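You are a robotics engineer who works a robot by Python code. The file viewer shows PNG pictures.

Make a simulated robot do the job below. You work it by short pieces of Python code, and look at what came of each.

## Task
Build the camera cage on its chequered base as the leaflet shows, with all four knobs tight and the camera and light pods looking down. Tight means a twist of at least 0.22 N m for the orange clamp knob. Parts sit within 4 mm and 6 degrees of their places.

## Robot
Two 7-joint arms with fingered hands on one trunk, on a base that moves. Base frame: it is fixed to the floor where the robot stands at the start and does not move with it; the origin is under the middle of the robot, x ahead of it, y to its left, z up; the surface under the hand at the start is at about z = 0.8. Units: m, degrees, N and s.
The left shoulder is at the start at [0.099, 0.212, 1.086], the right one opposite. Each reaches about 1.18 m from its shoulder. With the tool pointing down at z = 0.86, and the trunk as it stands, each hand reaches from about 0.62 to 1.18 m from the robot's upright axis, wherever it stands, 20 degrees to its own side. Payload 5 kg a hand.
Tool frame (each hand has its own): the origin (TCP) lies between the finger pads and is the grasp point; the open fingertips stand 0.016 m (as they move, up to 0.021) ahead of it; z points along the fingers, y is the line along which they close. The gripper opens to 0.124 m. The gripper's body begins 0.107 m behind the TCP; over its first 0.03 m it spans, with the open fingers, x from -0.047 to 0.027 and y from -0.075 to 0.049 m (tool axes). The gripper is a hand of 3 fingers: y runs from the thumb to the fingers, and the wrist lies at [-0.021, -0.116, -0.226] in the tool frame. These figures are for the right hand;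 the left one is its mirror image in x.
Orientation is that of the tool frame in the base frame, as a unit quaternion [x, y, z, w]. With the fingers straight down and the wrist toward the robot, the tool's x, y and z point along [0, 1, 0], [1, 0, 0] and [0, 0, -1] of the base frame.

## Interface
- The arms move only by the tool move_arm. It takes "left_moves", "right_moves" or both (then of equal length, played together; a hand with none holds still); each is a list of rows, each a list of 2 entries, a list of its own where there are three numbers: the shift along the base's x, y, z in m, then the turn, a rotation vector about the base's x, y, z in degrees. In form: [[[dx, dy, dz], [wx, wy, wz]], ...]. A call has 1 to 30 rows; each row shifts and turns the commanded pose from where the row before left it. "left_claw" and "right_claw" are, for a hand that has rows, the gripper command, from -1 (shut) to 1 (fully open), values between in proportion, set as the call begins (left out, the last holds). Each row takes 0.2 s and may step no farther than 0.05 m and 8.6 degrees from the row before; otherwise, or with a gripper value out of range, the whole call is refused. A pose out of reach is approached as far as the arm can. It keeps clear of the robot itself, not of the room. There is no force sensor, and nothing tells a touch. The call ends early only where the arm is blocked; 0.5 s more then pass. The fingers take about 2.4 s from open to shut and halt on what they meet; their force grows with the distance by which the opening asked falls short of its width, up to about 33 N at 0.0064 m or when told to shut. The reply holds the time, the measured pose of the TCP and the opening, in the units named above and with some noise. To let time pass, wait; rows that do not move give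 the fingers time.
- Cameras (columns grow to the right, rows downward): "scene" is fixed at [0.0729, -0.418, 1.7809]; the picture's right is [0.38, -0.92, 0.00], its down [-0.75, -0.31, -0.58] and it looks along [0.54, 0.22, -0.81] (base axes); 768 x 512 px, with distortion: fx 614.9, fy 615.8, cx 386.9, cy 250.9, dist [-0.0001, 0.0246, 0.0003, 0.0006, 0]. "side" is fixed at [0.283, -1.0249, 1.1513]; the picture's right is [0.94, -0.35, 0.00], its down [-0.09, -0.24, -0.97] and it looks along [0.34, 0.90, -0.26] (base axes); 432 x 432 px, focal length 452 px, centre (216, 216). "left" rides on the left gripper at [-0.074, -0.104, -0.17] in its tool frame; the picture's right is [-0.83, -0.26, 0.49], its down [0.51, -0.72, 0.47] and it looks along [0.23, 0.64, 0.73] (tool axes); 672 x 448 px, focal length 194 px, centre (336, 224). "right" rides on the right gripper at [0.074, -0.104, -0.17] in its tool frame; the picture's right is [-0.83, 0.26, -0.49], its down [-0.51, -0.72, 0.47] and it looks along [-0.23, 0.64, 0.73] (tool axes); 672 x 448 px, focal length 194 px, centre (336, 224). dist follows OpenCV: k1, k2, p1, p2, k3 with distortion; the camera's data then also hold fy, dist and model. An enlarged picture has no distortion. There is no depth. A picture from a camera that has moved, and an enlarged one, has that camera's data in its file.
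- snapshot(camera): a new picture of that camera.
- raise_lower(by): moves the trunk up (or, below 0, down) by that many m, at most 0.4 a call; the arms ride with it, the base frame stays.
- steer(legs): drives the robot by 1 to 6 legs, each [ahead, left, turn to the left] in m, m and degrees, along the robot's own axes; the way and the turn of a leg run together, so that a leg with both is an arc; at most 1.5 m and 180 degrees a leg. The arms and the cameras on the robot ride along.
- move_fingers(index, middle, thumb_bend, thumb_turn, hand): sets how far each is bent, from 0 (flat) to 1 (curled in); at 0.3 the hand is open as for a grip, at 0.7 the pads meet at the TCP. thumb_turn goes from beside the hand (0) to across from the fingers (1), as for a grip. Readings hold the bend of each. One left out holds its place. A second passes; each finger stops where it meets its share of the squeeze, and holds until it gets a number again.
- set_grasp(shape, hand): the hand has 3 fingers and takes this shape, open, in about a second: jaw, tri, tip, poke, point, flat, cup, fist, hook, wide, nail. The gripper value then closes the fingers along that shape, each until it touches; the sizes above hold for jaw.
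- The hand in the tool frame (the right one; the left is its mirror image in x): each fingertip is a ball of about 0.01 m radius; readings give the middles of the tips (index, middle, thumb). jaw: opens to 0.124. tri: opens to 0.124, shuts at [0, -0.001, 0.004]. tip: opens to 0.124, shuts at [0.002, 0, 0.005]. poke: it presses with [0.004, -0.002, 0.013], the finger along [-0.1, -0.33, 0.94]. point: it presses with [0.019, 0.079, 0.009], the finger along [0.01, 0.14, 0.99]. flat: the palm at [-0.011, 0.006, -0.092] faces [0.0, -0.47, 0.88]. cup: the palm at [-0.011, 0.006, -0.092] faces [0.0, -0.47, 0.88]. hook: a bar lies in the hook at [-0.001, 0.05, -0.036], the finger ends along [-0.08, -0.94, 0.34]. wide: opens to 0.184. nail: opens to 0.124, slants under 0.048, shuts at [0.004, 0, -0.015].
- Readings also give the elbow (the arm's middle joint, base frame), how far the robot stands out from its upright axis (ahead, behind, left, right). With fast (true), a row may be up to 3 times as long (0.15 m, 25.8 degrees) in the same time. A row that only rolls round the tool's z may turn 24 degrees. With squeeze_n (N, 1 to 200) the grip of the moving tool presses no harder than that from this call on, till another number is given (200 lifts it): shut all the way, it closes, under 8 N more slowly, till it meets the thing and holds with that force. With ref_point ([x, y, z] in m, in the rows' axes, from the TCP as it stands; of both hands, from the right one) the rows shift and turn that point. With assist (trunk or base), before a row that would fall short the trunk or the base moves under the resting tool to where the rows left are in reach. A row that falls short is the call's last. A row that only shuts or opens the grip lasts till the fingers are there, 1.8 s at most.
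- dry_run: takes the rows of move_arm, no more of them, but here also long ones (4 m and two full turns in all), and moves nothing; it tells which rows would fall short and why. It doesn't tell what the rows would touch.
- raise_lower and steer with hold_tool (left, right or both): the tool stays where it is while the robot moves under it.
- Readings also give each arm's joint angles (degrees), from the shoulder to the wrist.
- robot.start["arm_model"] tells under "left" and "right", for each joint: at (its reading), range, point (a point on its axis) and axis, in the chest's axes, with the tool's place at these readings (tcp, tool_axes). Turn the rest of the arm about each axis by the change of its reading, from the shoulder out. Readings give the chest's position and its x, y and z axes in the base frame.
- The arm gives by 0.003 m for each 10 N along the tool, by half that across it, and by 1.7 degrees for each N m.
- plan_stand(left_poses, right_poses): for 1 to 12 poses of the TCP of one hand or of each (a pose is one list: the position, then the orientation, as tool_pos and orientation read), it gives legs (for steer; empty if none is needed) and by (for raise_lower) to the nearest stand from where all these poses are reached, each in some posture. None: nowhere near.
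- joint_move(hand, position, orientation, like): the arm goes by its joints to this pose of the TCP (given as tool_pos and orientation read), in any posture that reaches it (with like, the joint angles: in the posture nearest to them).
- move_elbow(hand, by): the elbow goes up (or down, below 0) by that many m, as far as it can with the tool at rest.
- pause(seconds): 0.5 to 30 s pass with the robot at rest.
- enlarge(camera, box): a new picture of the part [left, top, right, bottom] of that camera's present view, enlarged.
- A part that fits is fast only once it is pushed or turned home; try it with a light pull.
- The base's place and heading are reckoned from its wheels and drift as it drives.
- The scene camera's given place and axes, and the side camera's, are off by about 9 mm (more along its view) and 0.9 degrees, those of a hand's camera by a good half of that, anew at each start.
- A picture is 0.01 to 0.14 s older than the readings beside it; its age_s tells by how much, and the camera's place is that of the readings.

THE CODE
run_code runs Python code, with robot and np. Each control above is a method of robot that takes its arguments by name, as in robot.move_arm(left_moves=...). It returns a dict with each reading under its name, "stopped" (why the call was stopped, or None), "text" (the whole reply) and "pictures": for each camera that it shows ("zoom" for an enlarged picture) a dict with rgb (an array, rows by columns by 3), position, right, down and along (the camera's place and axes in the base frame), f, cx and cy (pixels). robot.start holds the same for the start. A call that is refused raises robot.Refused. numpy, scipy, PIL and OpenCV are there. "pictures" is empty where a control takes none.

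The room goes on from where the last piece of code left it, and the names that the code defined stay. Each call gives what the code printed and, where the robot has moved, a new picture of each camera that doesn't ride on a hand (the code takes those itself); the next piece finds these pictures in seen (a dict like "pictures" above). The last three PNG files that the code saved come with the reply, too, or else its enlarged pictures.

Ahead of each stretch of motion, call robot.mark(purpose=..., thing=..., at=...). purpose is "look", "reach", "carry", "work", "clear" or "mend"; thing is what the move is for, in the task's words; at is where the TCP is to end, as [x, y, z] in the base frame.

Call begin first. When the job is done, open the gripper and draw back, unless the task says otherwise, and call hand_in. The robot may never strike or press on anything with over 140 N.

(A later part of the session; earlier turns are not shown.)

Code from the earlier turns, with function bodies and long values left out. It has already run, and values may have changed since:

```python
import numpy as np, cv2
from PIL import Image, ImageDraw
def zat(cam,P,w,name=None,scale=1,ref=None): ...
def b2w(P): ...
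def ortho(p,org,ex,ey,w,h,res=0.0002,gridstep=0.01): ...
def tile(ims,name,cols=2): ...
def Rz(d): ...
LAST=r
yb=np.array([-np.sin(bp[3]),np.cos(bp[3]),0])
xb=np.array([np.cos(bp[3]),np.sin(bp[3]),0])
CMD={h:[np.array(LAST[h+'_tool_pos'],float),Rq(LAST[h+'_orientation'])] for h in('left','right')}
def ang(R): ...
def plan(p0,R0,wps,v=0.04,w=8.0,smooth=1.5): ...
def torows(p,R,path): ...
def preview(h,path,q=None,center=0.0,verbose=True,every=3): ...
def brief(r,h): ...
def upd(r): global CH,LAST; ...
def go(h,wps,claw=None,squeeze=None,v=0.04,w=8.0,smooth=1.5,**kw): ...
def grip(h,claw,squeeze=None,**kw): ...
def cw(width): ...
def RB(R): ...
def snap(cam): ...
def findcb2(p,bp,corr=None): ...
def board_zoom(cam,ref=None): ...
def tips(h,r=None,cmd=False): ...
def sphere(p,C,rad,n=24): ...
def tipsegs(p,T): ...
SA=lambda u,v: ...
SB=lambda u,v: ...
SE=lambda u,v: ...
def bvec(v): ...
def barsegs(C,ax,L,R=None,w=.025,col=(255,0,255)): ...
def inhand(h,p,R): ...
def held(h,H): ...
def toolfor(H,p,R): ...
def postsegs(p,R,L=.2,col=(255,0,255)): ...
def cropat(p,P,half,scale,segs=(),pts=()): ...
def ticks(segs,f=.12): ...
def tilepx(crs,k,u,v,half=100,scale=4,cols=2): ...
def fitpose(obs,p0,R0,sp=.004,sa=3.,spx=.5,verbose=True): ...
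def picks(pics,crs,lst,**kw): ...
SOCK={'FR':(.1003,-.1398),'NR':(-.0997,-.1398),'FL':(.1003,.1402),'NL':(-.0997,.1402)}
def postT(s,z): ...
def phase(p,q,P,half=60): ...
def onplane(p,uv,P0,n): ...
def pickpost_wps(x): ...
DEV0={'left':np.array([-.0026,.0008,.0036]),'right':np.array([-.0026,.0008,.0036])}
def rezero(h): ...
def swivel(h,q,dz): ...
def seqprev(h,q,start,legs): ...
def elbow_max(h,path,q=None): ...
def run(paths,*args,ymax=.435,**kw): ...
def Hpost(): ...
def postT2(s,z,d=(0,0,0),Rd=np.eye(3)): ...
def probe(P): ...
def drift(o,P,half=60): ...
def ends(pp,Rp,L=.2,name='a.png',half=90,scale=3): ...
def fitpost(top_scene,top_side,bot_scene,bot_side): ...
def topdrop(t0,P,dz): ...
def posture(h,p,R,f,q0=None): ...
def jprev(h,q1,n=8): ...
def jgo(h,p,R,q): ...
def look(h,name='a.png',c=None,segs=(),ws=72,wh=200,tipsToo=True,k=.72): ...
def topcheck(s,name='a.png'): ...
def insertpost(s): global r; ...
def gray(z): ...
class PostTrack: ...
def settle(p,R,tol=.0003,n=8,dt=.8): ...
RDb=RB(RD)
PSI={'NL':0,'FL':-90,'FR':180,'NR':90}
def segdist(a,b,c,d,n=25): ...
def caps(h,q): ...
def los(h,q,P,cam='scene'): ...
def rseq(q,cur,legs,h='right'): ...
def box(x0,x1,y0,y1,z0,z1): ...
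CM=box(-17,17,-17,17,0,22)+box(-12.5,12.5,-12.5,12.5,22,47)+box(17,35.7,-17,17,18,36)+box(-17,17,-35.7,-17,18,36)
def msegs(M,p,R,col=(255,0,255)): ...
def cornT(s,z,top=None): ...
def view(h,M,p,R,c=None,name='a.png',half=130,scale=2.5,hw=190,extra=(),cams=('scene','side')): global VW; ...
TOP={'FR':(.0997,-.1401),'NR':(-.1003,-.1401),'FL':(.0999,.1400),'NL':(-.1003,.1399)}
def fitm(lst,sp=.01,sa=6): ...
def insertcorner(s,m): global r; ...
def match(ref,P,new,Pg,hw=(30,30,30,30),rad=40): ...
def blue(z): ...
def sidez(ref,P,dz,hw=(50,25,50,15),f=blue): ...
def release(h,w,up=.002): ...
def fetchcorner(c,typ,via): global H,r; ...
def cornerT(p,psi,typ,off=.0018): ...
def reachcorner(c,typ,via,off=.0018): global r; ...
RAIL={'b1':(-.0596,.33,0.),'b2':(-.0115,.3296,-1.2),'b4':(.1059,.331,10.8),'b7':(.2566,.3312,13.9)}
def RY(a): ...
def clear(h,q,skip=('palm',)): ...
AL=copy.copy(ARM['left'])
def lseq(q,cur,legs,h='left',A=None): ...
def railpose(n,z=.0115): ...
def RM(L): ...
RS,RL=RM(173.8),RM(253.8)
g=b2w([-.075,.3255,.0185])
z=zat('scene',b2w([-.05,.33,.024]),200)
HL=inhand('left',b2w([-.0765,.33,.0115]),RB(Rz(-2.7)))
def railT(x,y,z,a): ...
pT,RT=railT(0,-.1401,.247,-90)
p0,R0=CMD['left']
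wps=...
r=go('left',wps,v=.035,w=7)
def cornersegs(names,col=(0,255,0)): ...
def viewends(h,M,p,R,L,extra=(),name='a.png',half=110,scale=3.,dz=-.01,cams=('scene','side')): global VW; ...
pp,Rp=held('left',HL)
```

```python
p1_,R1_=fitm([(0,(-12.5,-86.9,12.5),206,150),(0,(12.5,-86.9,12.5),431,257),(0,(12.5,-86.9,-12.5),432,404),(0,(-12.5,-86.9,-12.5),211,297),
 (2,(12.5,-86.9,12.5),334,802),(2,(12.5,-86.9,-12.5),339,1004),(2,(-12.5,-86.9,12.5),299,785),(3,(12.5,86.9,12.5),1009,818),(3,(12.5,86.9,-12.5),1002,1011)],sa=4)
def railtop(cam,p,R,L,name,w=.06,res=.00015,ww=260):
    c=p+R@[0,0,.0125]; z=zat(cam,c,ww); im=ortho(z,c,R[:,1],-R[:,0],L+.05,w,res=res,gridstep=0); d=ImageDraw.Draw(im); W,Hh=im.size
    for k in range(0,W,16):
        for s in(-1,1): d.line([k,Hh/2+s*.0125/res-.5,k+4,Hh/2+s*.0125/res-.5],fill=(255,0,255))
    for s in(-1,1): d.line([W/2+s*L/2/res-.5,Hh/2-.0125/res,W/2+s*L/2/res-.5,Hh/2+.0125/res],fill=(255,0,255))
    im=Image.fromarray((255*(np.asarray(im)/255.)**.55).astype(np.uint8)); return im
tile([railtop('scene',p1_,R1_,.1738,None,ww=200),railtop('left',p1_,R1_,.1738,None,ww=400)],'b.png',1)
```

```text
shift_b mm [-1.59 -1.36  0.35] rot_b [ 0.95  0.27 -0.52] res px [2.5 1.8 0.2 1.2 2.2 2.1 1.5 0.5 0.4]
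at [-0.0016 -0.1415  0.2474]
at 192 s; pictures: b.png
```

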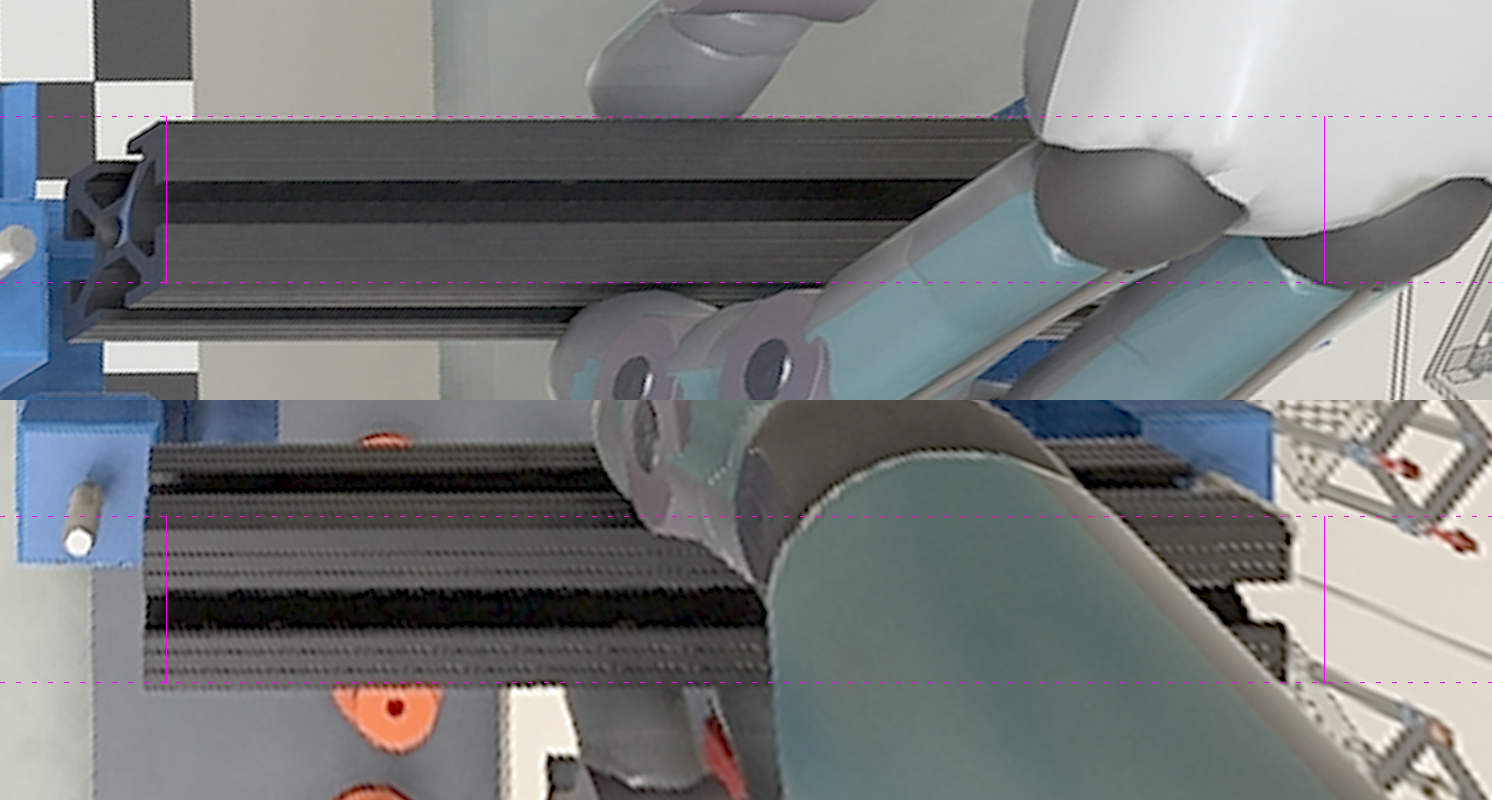

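```python
R1_=Rz(.2)@R1_; p1_=p1_+bvec([-.0002,-.0002,0])
HL=inhand('left',p1_,R1_)
r=go('left',[(*railT(0,-.1401,.2432,-90),.003)],smooth=1)
pp,Rp=held('left',HL); pics,crs=viewends('left',RS,pp,Rp,.174,half=130,scale=2.5)
```

```text
left t 192.5 stop None pos_b [-0.0052 -0.1389  0.2536] dev [-2.4  1.5  3.8] [-0.   0.4  0. ] w 0.0224 q [71.0, 7.9, -49.5, 91.3, 71.3, -86.8, -29.0] elb_b [-0.251  0.283  0.277]
at 193 s; pictures: scene, side, a.png
```

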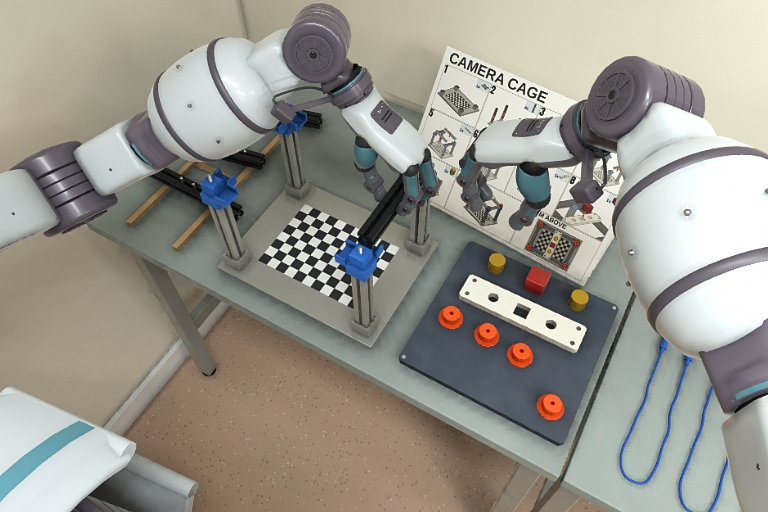

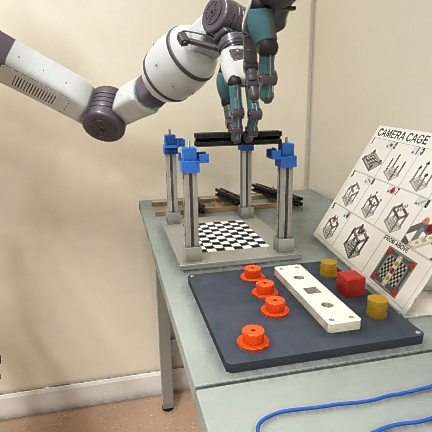

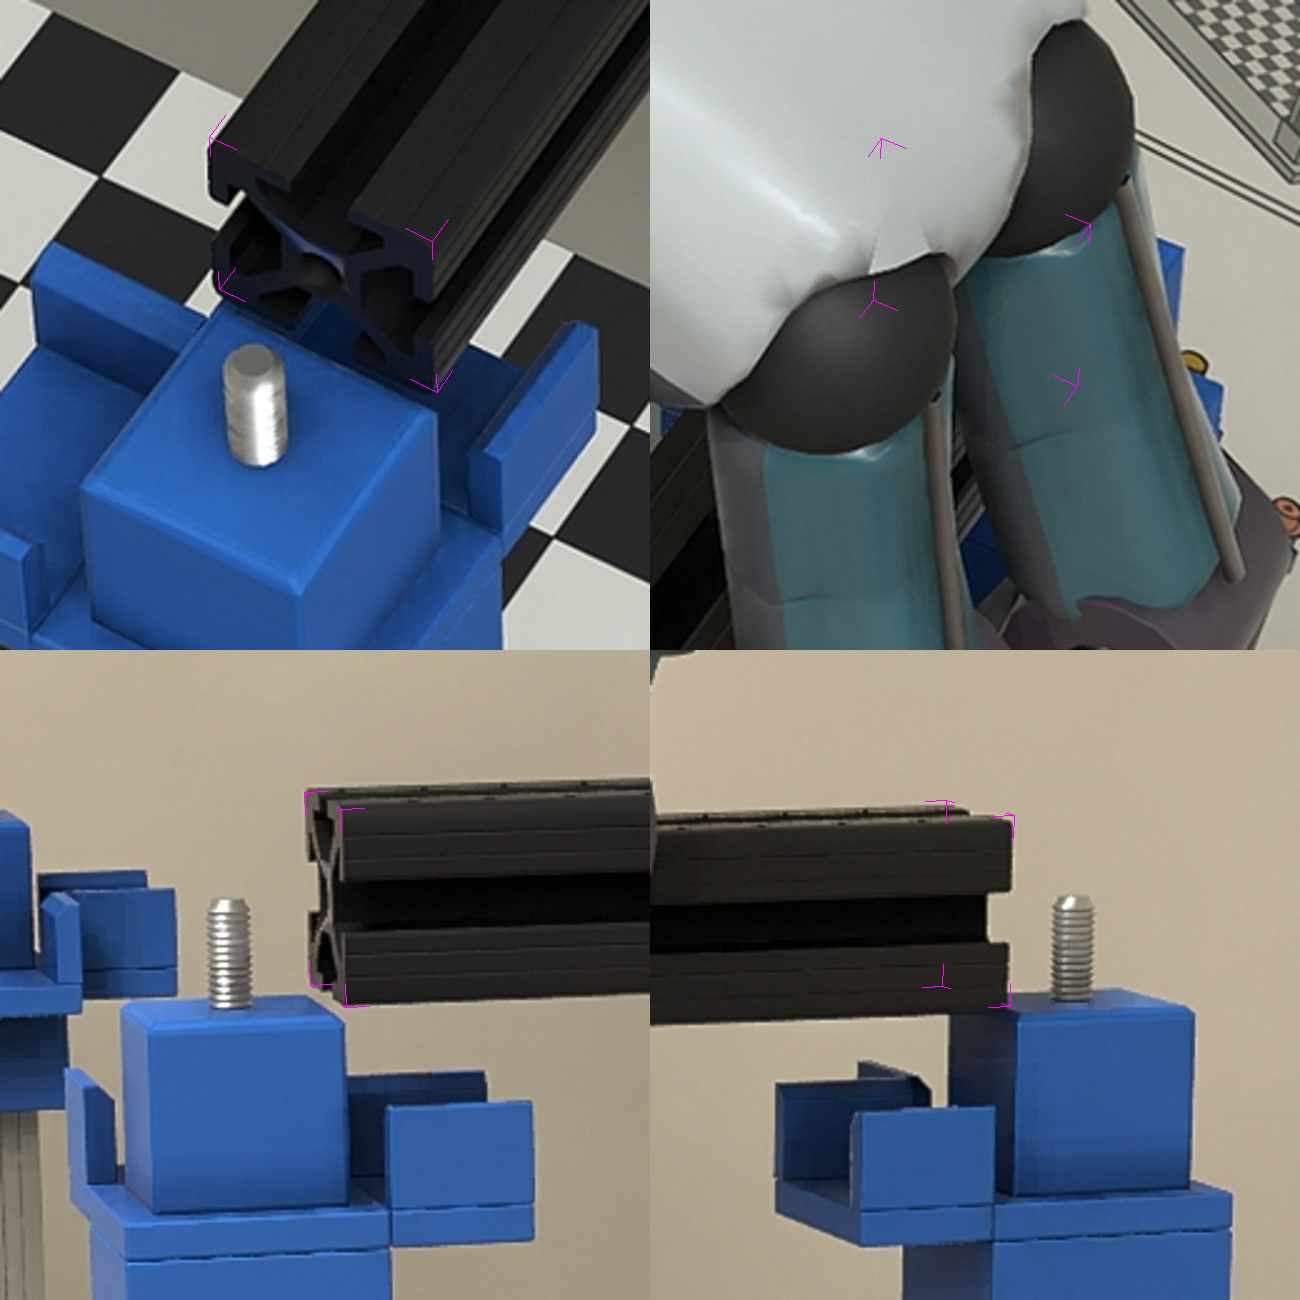

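```python
r=go('left',[(*railT(.0004,-.1401,.238,-90),.003),(*railT(.0004,-.1401,.2145,-90),.005)],smooth=1); print(r['left_fingertips'],'clear',clear('left',np.radians(r['left_joint angles'])))
pp,Rp=b2w([0,-.1401,.2165]),RB(Rz(-90)); pics,crs=viewends('left',RS,pp,Rp,.174,half=130,scale=2.5,dz=0)
```

```text
left t 194.6 stop None pos_b [-0.0054 -0.1366  0.2254] dev [-2.7  3.9  4.3] [-0.2  0.1  0. ] w 0.0216 q [69.1, 8.4, -50.1, 91.0, 70.3, -85.0, -30.7] elb_b [-0.257  0.282  0.266]
[[-0.0078, 0.0203, 0.0055], [0.0146, 0.0215, 0.0034], [0.0, -0.0207, 0.0047]] clear (np.float64(0.01993615383675294), 'bulge')
at 195 s; pictures: scene, side, a.png
```

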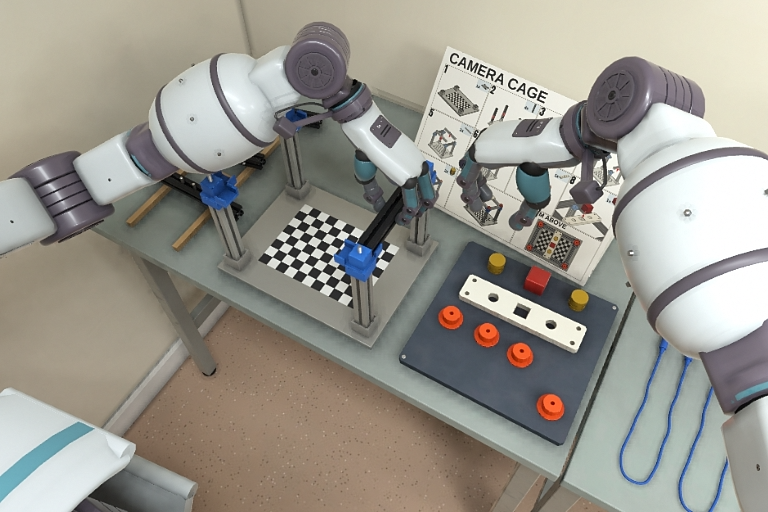

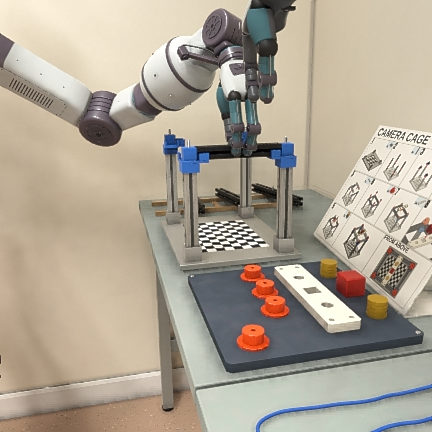

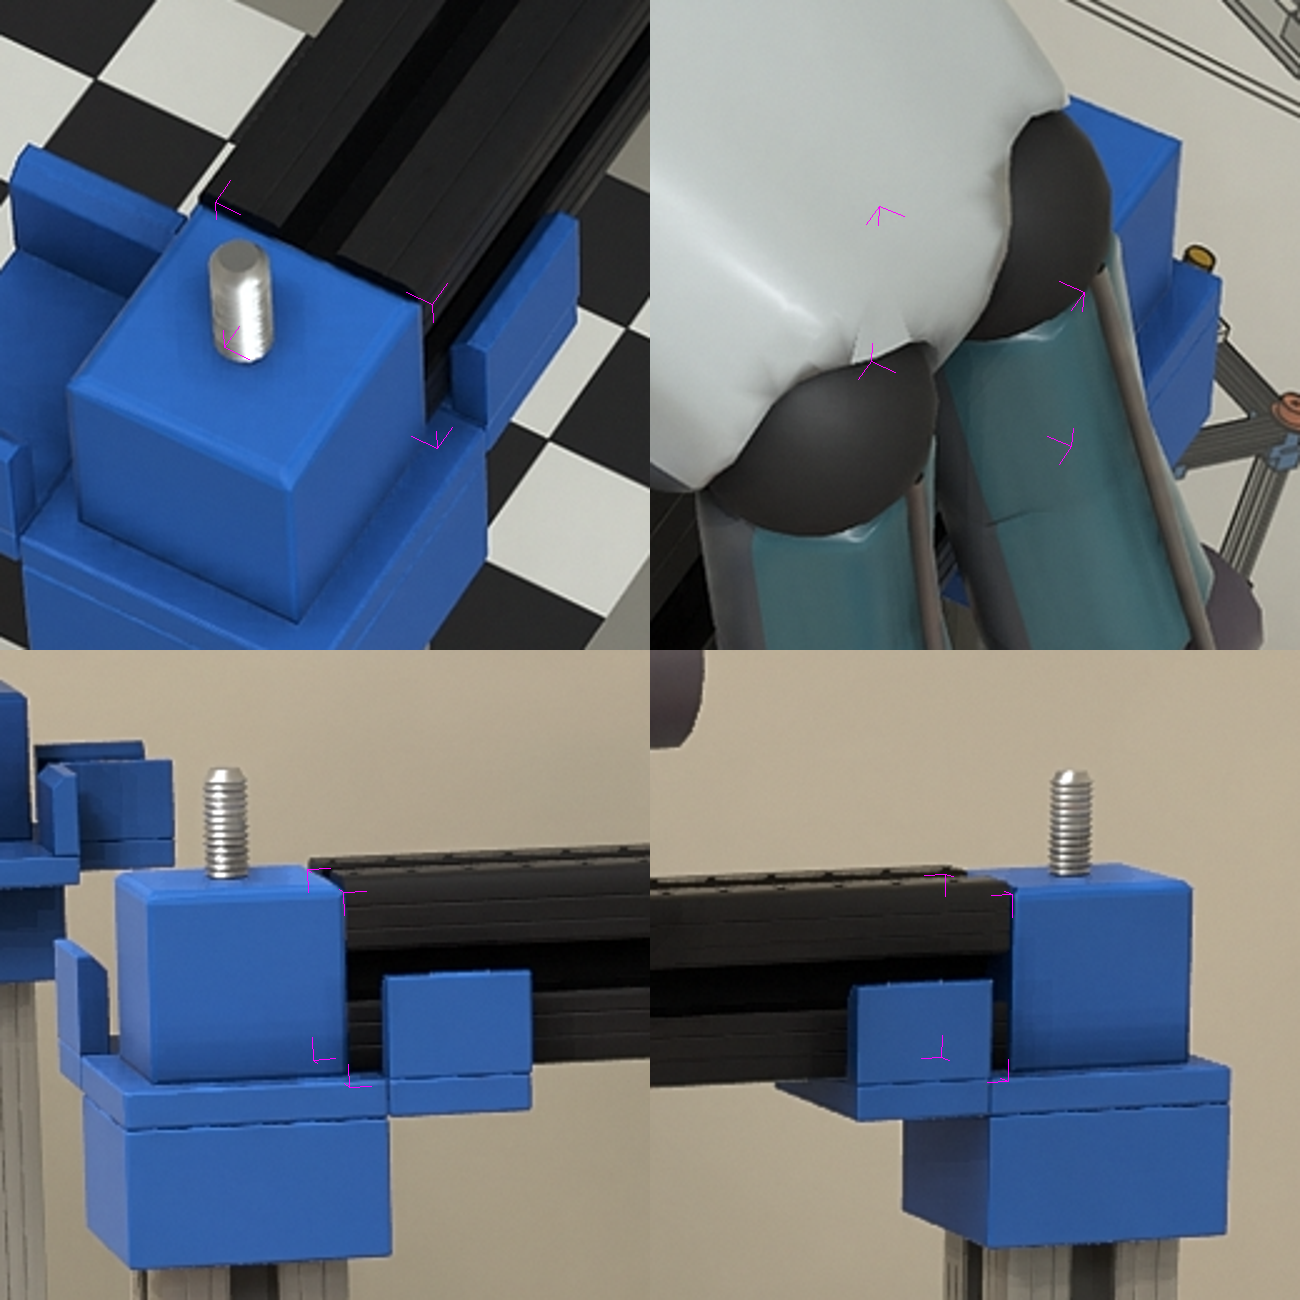

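```python
robot.mark(purpose='work',thing='press the short rail home',at=railT(.0004,-.1415,.212,-90)[0].tolist())
r=go('left',[(*railT(.0004,-.1415,.212,-90),.002)],smooth=1)
robot.mark(purpose='clear',thing='first short black rail',at=(CMD['left'][0]+[0,0,.003]).tolist())
r=release('left',.036,up=.003)
pics,crs=viewends('left',RS,pp,Rp,.174,half=130,scale=2.5,dz=0)
```

```text
left t 195.5 stop None pos_b [-0.0056 -0.1385  0.2259] dev [-2.9  3.5  7.3] [-0.2  0.1  0. ] w 0.0212 q [69.1, 8.2, -50.2, 90.7, 70.2, -84.9, -30.7] elb_b [-0.256  0.279  0.267]
left t 196.4 stop None pos_b [-0.0058 -0.1386  0.2257] dev [-3.2  3.4  4.1] [0.1 0.2 0.2] w 0.025 q [69.1, 8.2, -50.3, 90.9, 70.2, -85.0, -30.6] elb_b [-0.256  0.279  0.267]
at 197 s; pictures: scene, side, a.png
```

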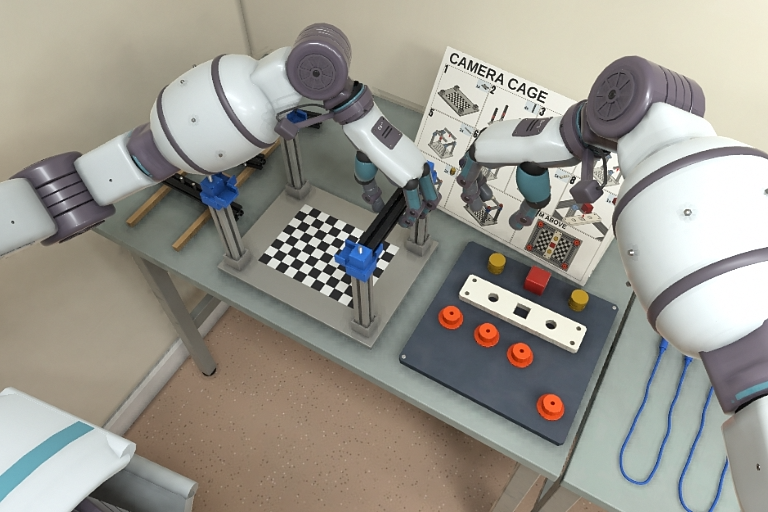

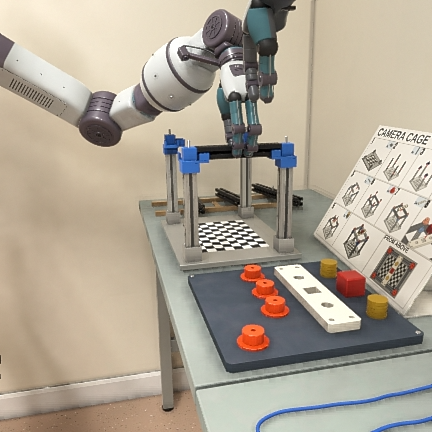

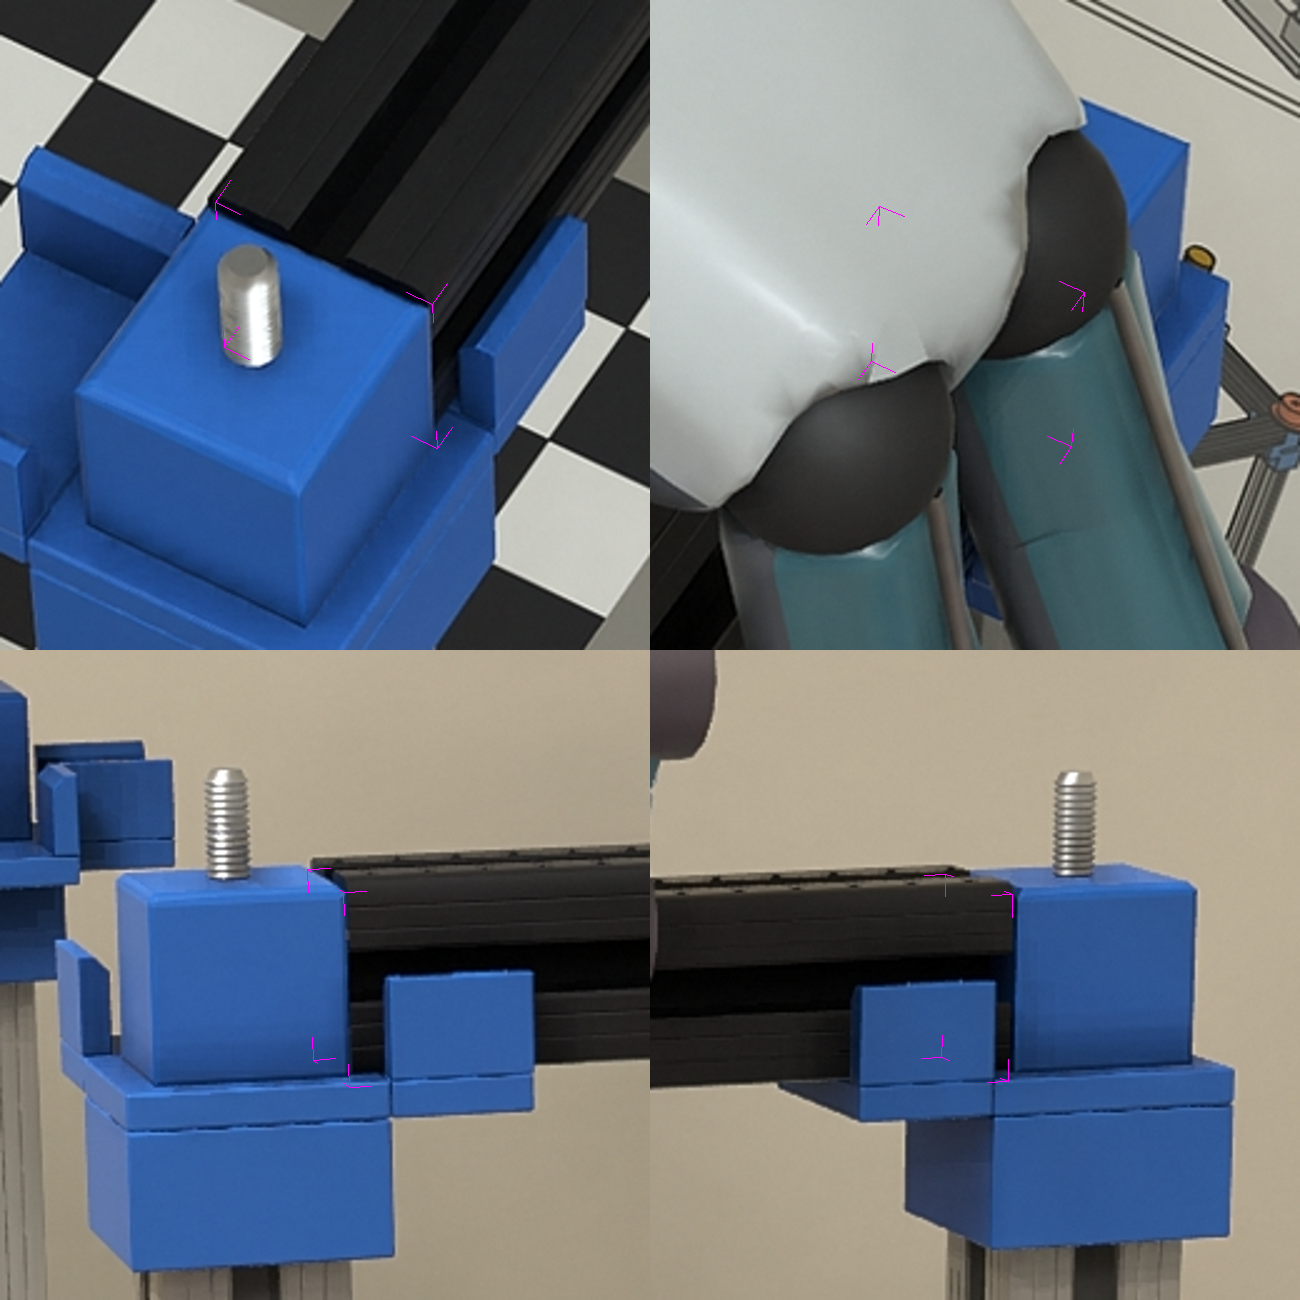

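```python
AL.lo[1]=np.radians(7)
def railgrasp(n,z=.0185,dy=-.0045):
    x,y,a=RAIL[n]; return b2w([x,y,z])+RY(a)[:,0]*dy,RY(a)
p0,R0=CMD['left']; g,Rg=railgrasp('b4')
leg1=[(p0+[0,0,.05],R0,.02),(b2w([.06,.08,.285]),RY(-35))]
leg2=[(b2w([.10,.27,.28]),RY(5)),(g+[0,0,.17],Rg),(g+[0,0,.03],Rg),(g,Rg,.012)]
for dz in(0,-.06,-.1,-.13):
    print(dz); q=lseq(np.radians(LAST['left_joint angles']),CMD['left'],[('mid',leg1),('elbow',dz),('b4',leg2),('L',[(g+[0,0,.18],Rg),(b2w([.05,.26,.285]),RY(-20)),(b2w([0,.14,.275]),RY(-90)),(b2w([0,.14,.2235]),RY(-90))])])
```

```text
0
   mid marg 27 err 0.000 ymax 0.41 clear 0.022 bulge [ 68  25 -40 103  51 -87   9] elb [-0.31  0.41  0.28] wr [-0.02  0.16  0.51] los palm 0.053
   elbow 0 [ 68  25 -40 103  51 -87   9] elb [-0.31  0.41  0.28] clear 0.125 bulge
   b4 marg 23 err 0.000 ymax 0.49 clear 0.062 cam [ 49  33 -37  88  24 -68  35] elb [-0.43  0.47  0.2 ] wr [-0.01  0.33  0.24] los cam 0.027
   L marg 20 err 0.000 ymax 0.51 clear 0.064 cam [ 66  30 -40  94  85 -92 -49] elb [-0.34  0.46  0.28] wr [0.02 0.26 0.45] los palm 0.029
-0.06
   mid marg 27 err 0.000 ymax 0.41 clear 0.022 bulge [ 68  25 -40 103  51 -87   9] elb [-0.31  0.41  0.28] wr [-0.02  0.16  0.51] los palm 0.053
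   elbow -0.06 [ 60  14 -26 103  41 -97   0] elb [-0.31  0.33  0.22] clear 0.078 bulge
   b4 marg 16 err 0.000 ymax 0.41 clear 0.062 cam [ 42  22 -19  88  16 -72  21] elb [-0.44  0.39  0.15] wr [-0.01  0.33  0.24] los cam 0.027
   L marg 8 err 0.000 ymax 0.43 clear 0.064 cam [  59   21  -26   94   75 -104  -51] elb [-0.34  0.39  0.23] wr [0.02 0.26 0.45] los palm 0.029
-0.1
   mid marg 27 err 0.000 ymax 0.41 clear 0.022 bulge [ 68  25 -40 103  51 -87   9] elb [-0.31  0.41  0.28] wr [-0.02  0.16  0.51] los palm 0.053
   elbow -0.1 [  54   -6   -8  103   20 -109  -20] elb [-0.32  0.18  0.18] clear 0.024 bulge
   b4 marg 12 err 0.000 ymax 0.35 clear 0.055 bulge [ 40  14 -10  88  10 -74  13] elb [-0.44  0.33  0.12] wr [-0.01  0.33  0.24] los cam 0.027
   L marg 4 err 0.000 ymax 0.37 clear 0.064 cam [  57   18  -22   94   71 -108  -53] elb [-0.34  0.37  0.21] wr [0.02 0.26 0.45] los palm 0.029
-0.13
   mid marg 27 err 0.000 ymax 0.41 clear 0.022 bulge [ 68  25 -40 103  51 -87   9] elb [-0.31  0.41  0.28] wr [-0.02  0.16  0.51] los palm 0.053
   elbow -0.13 [  54   -6   -8  103   20 -109  -20] elb [-0.32  0.18  0.18] clear 0.025 bulge
   b4 marg 12 err 0.000 ymax 0.35 clear 0.055 bulge [ 40  14 -10  88  10 -74  13] elb [-0.44  0.33  0.12] wr [-0.01  0.33  0.24] los cam 0.027
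   L marg 4 err 0.000 ymax 0.37 clear 0.064 cam [  57   18  -22   94   71 -108  -53] elb [-0.34  0.37  0.21] wr [0.02 0.26 0.45] los palm 0.029
at 197 s; pictures: none, as the robot has not moved
```

```python
def tuck(by,h='left'):
    global r
    r=robot.move_elbow(hand=h,by=by); upd(r); brief(r,h); return r
robot.mark(purpose='reach',thing='second short black rail',at=g.tolist())
r=go('left',leg1,claw=cw(.038),v=.035,w=7)
r=tuck(-.07)
q=lseq(np.radians(LAST['left_joint angles']),CMD['left'],[('b4',leg2)])
r=go('left',leg2,v=.035,w=7)
a,b,e=look('left',segs=ticks(msegs(RS,*railpose('b4'))),wh=260)
```

```text
left t 199.4 stop None pos_b [0.0576 0.0807 0.2866] dev [-2.3  1.   1.6] [-0.5  0.  -0. ] w 0.0355 q [67.3, 24.5, -39.5, 103.5, 51.7, -87.6, 9.1] elb_b [-0.308  0.412  0.278]
left t 200.8 stop None pos_b [0.0592 0.0807 0.2877] dev [-0.7  0.8  2.7] [-0.4 -0.  -0.3] w 0.0355 q [59.2, 11.7, -23.7, 103.5, 39.3, -99.2, -2.3] elb_b [-0.312  0.32   0.211]
   b4 marg 15 err 0.000 ymax 0.39 clear 0.062 cam [ 42  20 -16  88  14 -73  19] elb [-0.44  0.37  0.14] wr [-0.01  0.33  0.24] los cam 0.027
left t 204.5 stop None pos_b [0.1036 0.3288 0.021 ] dev [-2.8  2.6  2.5] [-0.2 -0.1  0. ] w 0.0355 q [42.1, 21.9, -18.4, 88.5, 15.8, -72.7, 21.0] elb_b [-0.441  0.386  0.143]
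at 204 s; pictures: scene, side, a.png
```

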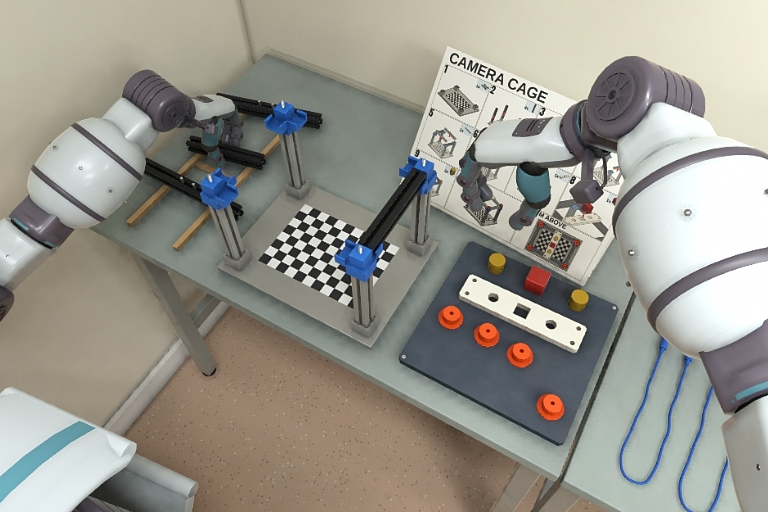

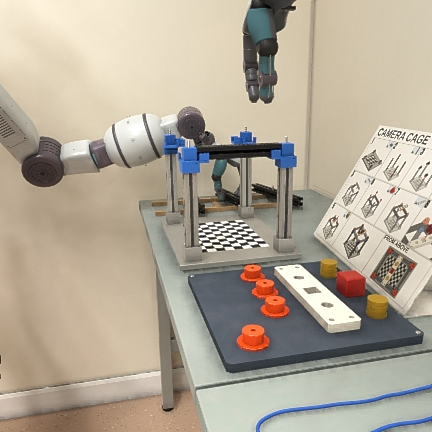

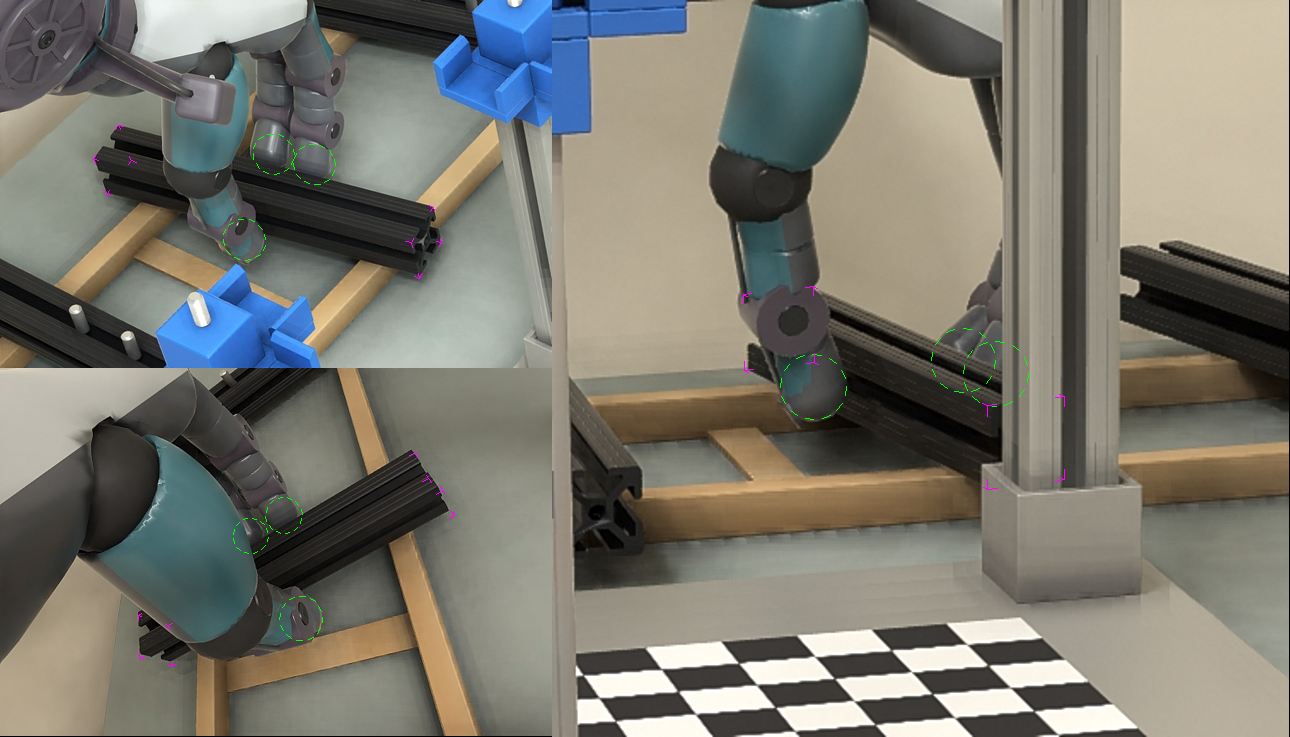

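```python
r=grip('left',-1,squeeze=8); ft=np.array(r['left_fingertips']); print(ft)
HL=inhand('left',*railpose('b4'))
pT,RT=railT(0,.14,.248,-90); p0,R0=CMD['left']
wps=[(p0+[0,0,.02],R0,.012),(p0+[0,0,.17],R0),(b2w([.055,.27,.275]),RY(-25)),(pT+bvec([0,.02,.022]),Rz(8)@RT),(pT+[0,0,.012],RT,.025),(pT,RT,.012)]
q=lseq(np.radians(LAST['left_joint angles']),CMD['left'],[('L',wps)])
def railclear(h,Hh,L,wps):
    m=9
    for p,R in plan(*CMD[h],wps)[:-4]:
        c=p+R@Hh[0]; ax=(R@Hh[1])[:,1]
        m=min([m]+[segdist(c-ax*L/2,c+ax*L/2,b2w([*SOCK[s],0]),b2w([*SOCK[s],.235])) for s in SOCK])
    return m
print('rail to posts',railclear('left',HL,.174,wps))
assert ft[:2,1].min()>.018 and ft[2,1]<-.018
robot.mark(purpose='carry',thing='second short black rail into the left cradles',at=railT(0,.14,.2175,-90)[0].tolist())
r=go('left',wps,v=.035,w=7); print(r['left_fingertips'], 'clear',clear('left',np.radians(r['left_joint angles'])))
pp,Rp=held('left',HL); pics,crs=viewends('left',RS,pp,Rp,.174,half=110,scale=650/220)
```

```text
left t 205.8 stop None pos_b [0.1034 0.3289 0.021 ] dev [-3.   2.7  2.5] [-0.2 -0.1  0. ] w 0.0234 q [42.1, 21.9, -18.4, 88.5, 15.8, -72.7, 21.0] elb_b [-0.44   0.39   0.142]
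[[-0.0091  0.02    0.0056]
 [ 0.0155  0.0198  0.0055]
 [ 0.     -0.0215  0.0032]]
   L marg 8 err 0.000 ymax 0.43 clear 0.063 cam [  61   21  -25   96   76 -106  -49] elb [-0.33  0.39  0.24] wr [0.02 0.26 0.48] los palm 0.030
rail to posts 0.04567609015769195
left t 210.8 stop None pos_b [-0.0078  0.1425  0.2589] dev [-3.   2.9  3.9] [ 0.   0.1 -0.2] w 0.0227 q [63.6, 25.9, -31.1, 96.0, 81.5, -100.8, -47.3] elb_b [-0.331  0.423  0.259]
[[-0.0091, 0.02, 0.0056], [0.0155, 0.0198, 0.0055], [0.0, -0.0215, 0.0032]] clear (np.float64(0.14090597306825045), 'wrist')
at 211 s; pictures: scene, side, a.png
```

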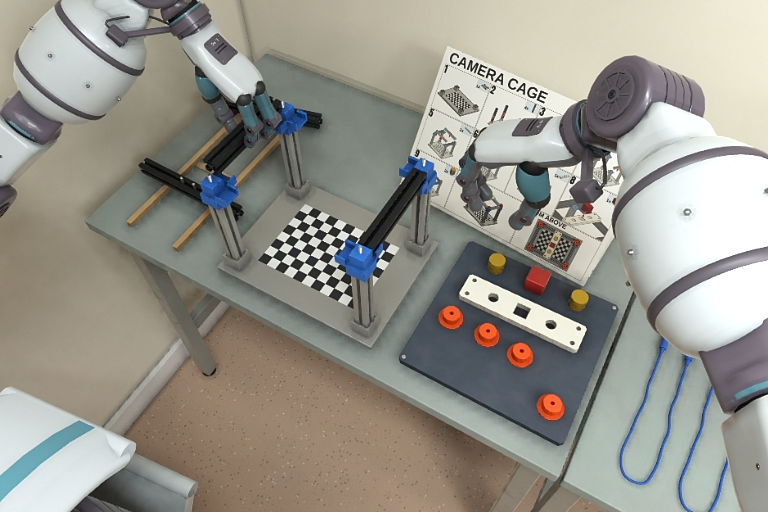

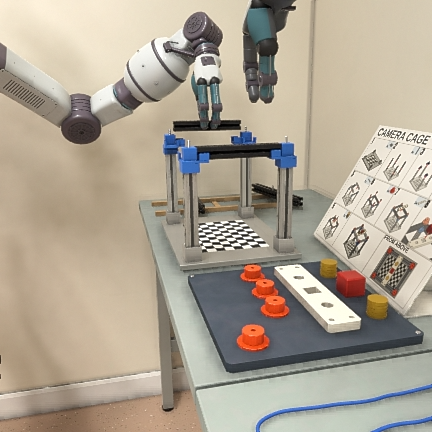

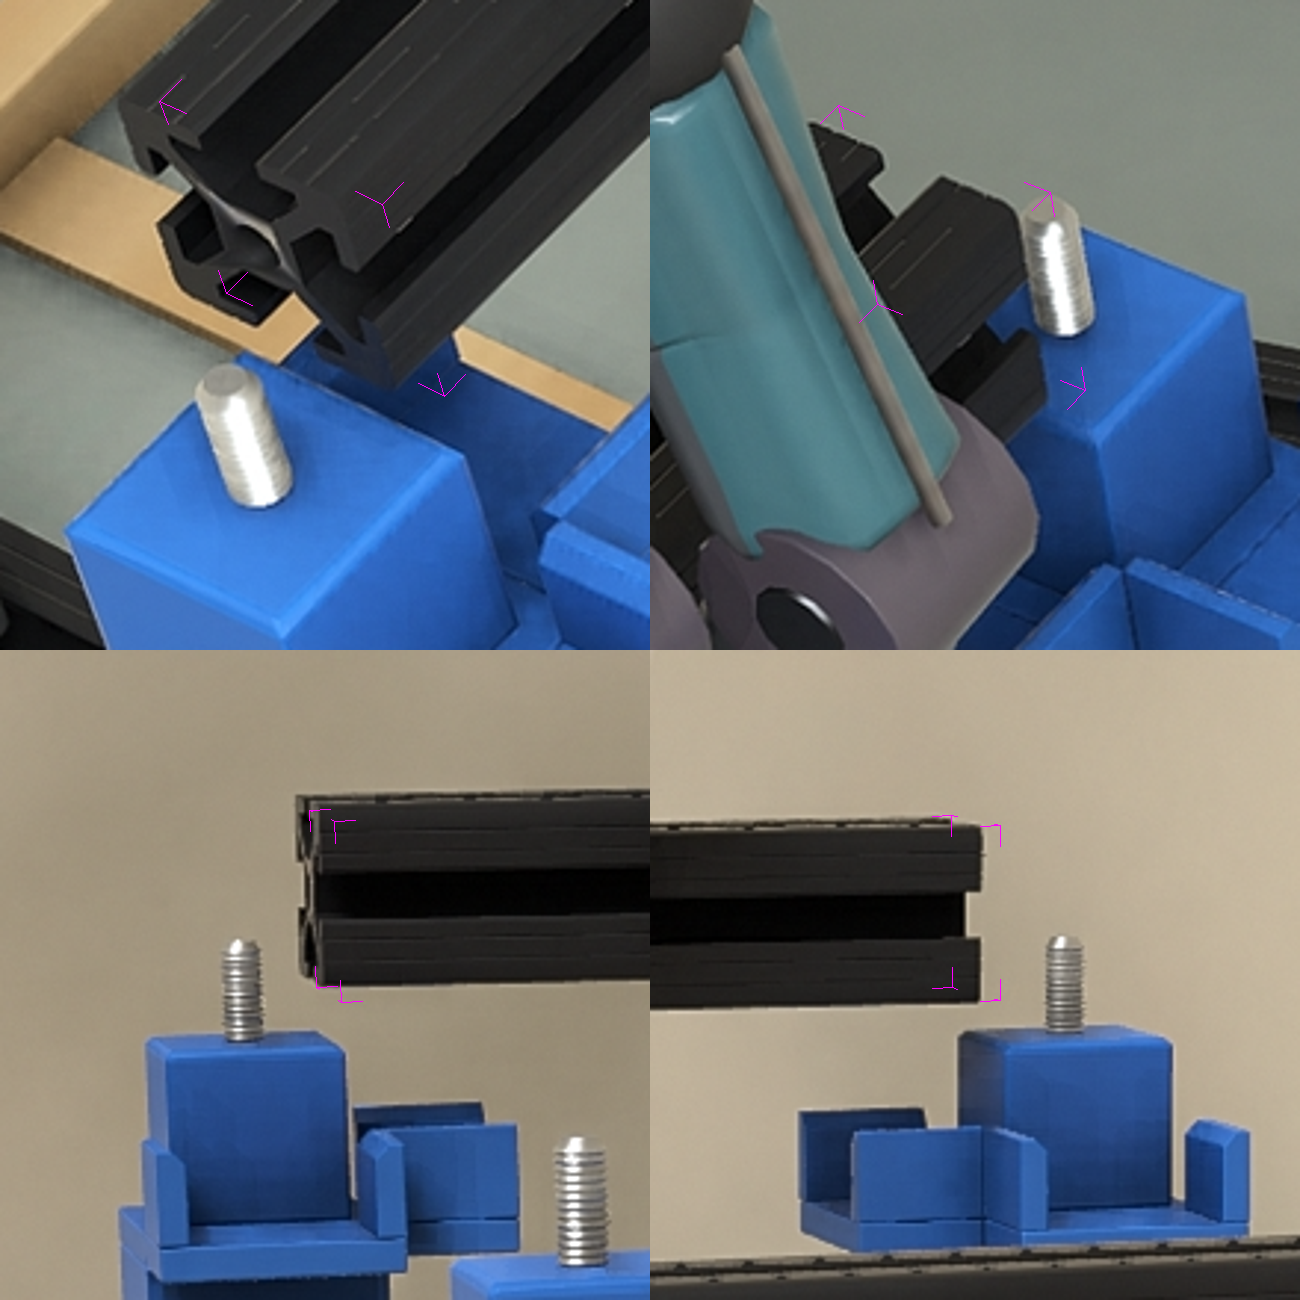

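```python
p1_,R1_=fitm([(0,(-12.5,-86.9,12.5),117,101),(0,(12.5,-86.9,12.5),338,207),(0,(12.5,-86.9,-12.5),395,392),(0,(-12.5,-86.9,-12.5),179,291),(1,(12.5,86.9,12.5),1016,206),(1,(12.5,86.9,-12.5),1049,402),
 (2,(12.5,-86.9,12.5),316,803),(2,(12.5,-86.9,-12.5),322,986),(2,(-12.5,-86.9,12.5),296,794),(3,(12.5,86.9,12.5),982,826),(3,(12.5,86.9,-12.5),980,1001)],sa=4)
HL=inhand('left',p1_,R1_)
r=go('left',[(*railT(0,.1399,.2435,-90),.003)],smooth=1)
pp,Rp=held('left',HL); pics,crs=viewends('left',RS,pp,Rp,.174,half=110,scale=650/220,extra=cornersegs(['NL','FL']))
```

```text
shift_b mm [-2.8   2.22  0.97] rot_b [ 0.38  0.71 -0.02] res px [2.3 2.7 1.3 0.7 1.1 0.1 1.6 1.5 2.7 1.3 1.3]
at [-0.0028  0.1422  0.249 ]
left t 212.0 stop None pos_b [-0.005   0.1398  0.2524] dev [-2.9  2.4  2.9] [-0.4  0.  -0.1] w 0.0227 q [62.9, 25.9, -30.9, 96.2, 81.0, -99.6, -48.1] elb_b [-0.336  0.426  0.256]
at 212 s; pictures: scene, side, a.png
```

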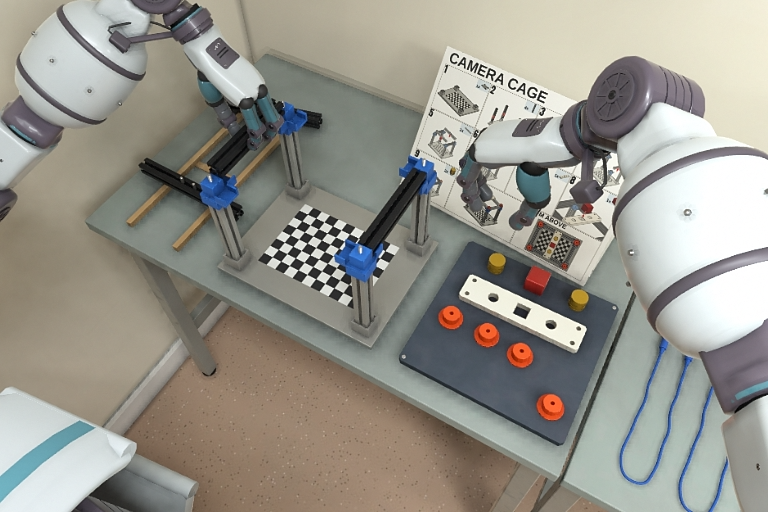

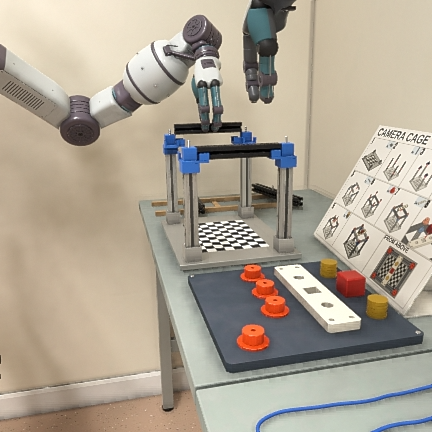

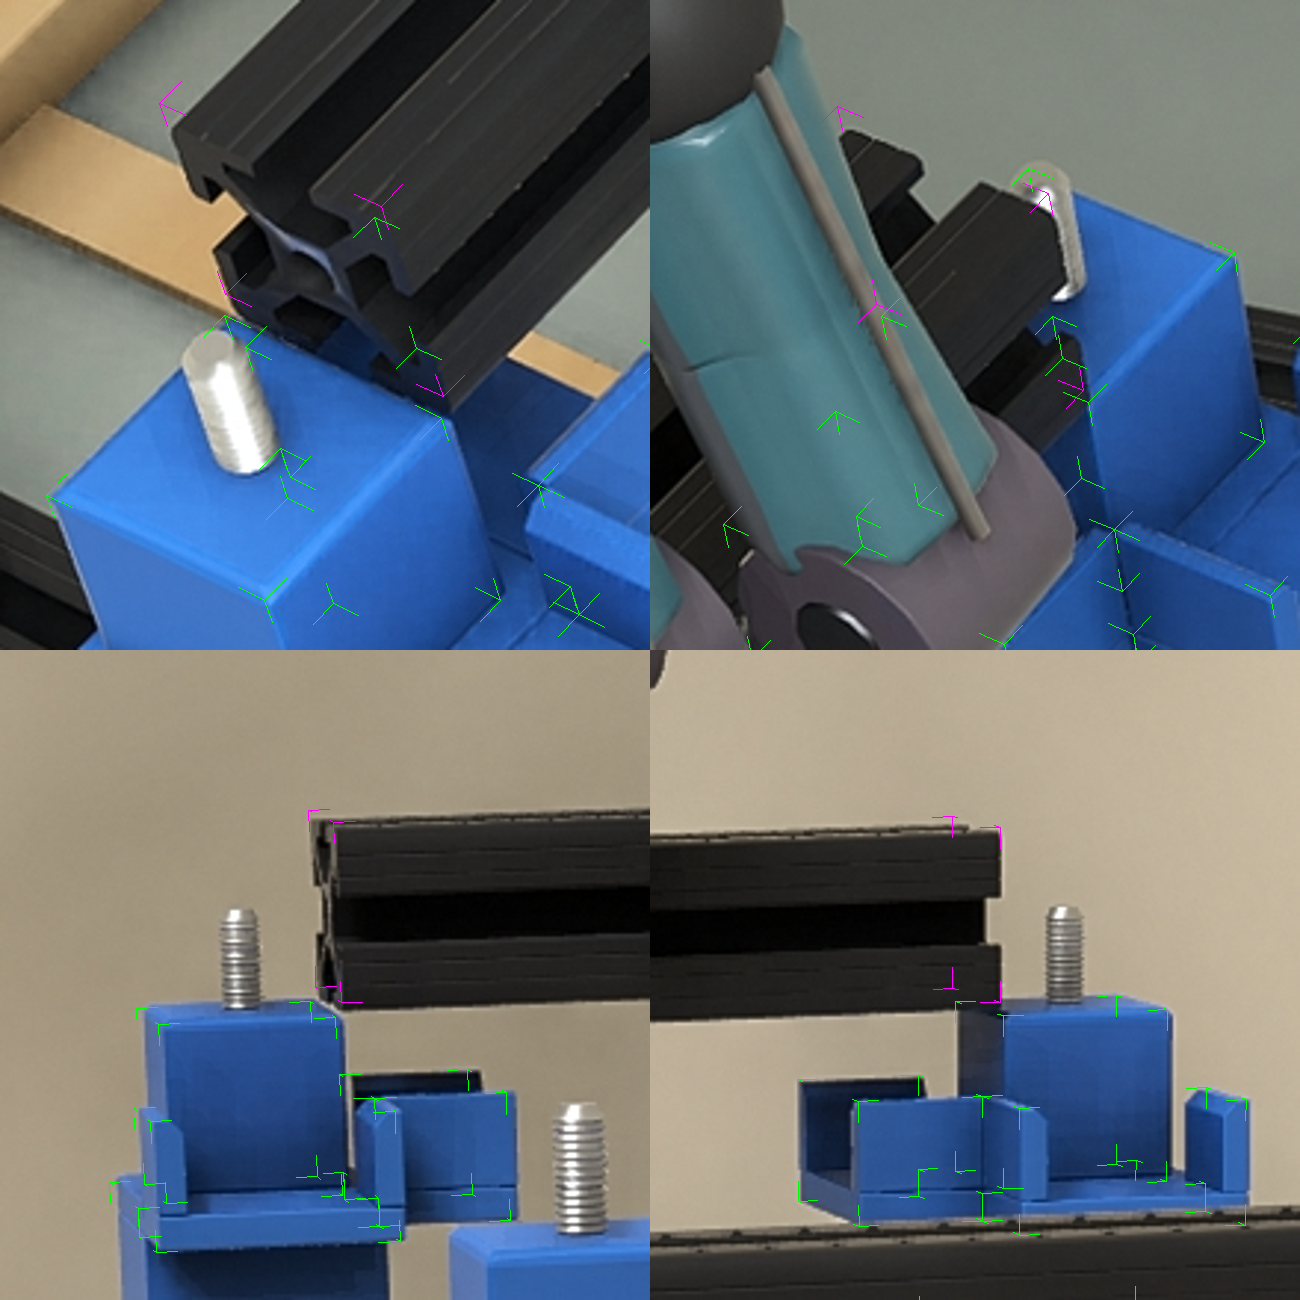

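```python
r=go('left',[(*railT(.0002,.1399,.238,-90),.002),(*railT(.0002,.1399,.232,-90),.003)],smooth=1); print(r['left_fingertips'])
pp,Rp=held('left',HL); pics,crs=viewends('left',RS,pp,Rp,.174,half=110,scale=650/220,dz=0)
```

```text
left t 213.6 stop None pos_b [-0.0045  0.1404  0.2399] dev [-2.6  3.1  1.9] [-0.4  0.  -0.1] w 0.0227 q [62.1, 26.0, -31.1, 95.8, 80.5, -99.0, -49.1] elb_b [-0.336  0.429  0.252]
[[-0.0091, 0.02, 0.0056], [0.0155, 0.0198, 0.0055], [0.0, -0.0215, 0.0032]]
at 214 s; pictures: scene, side, a.png
```

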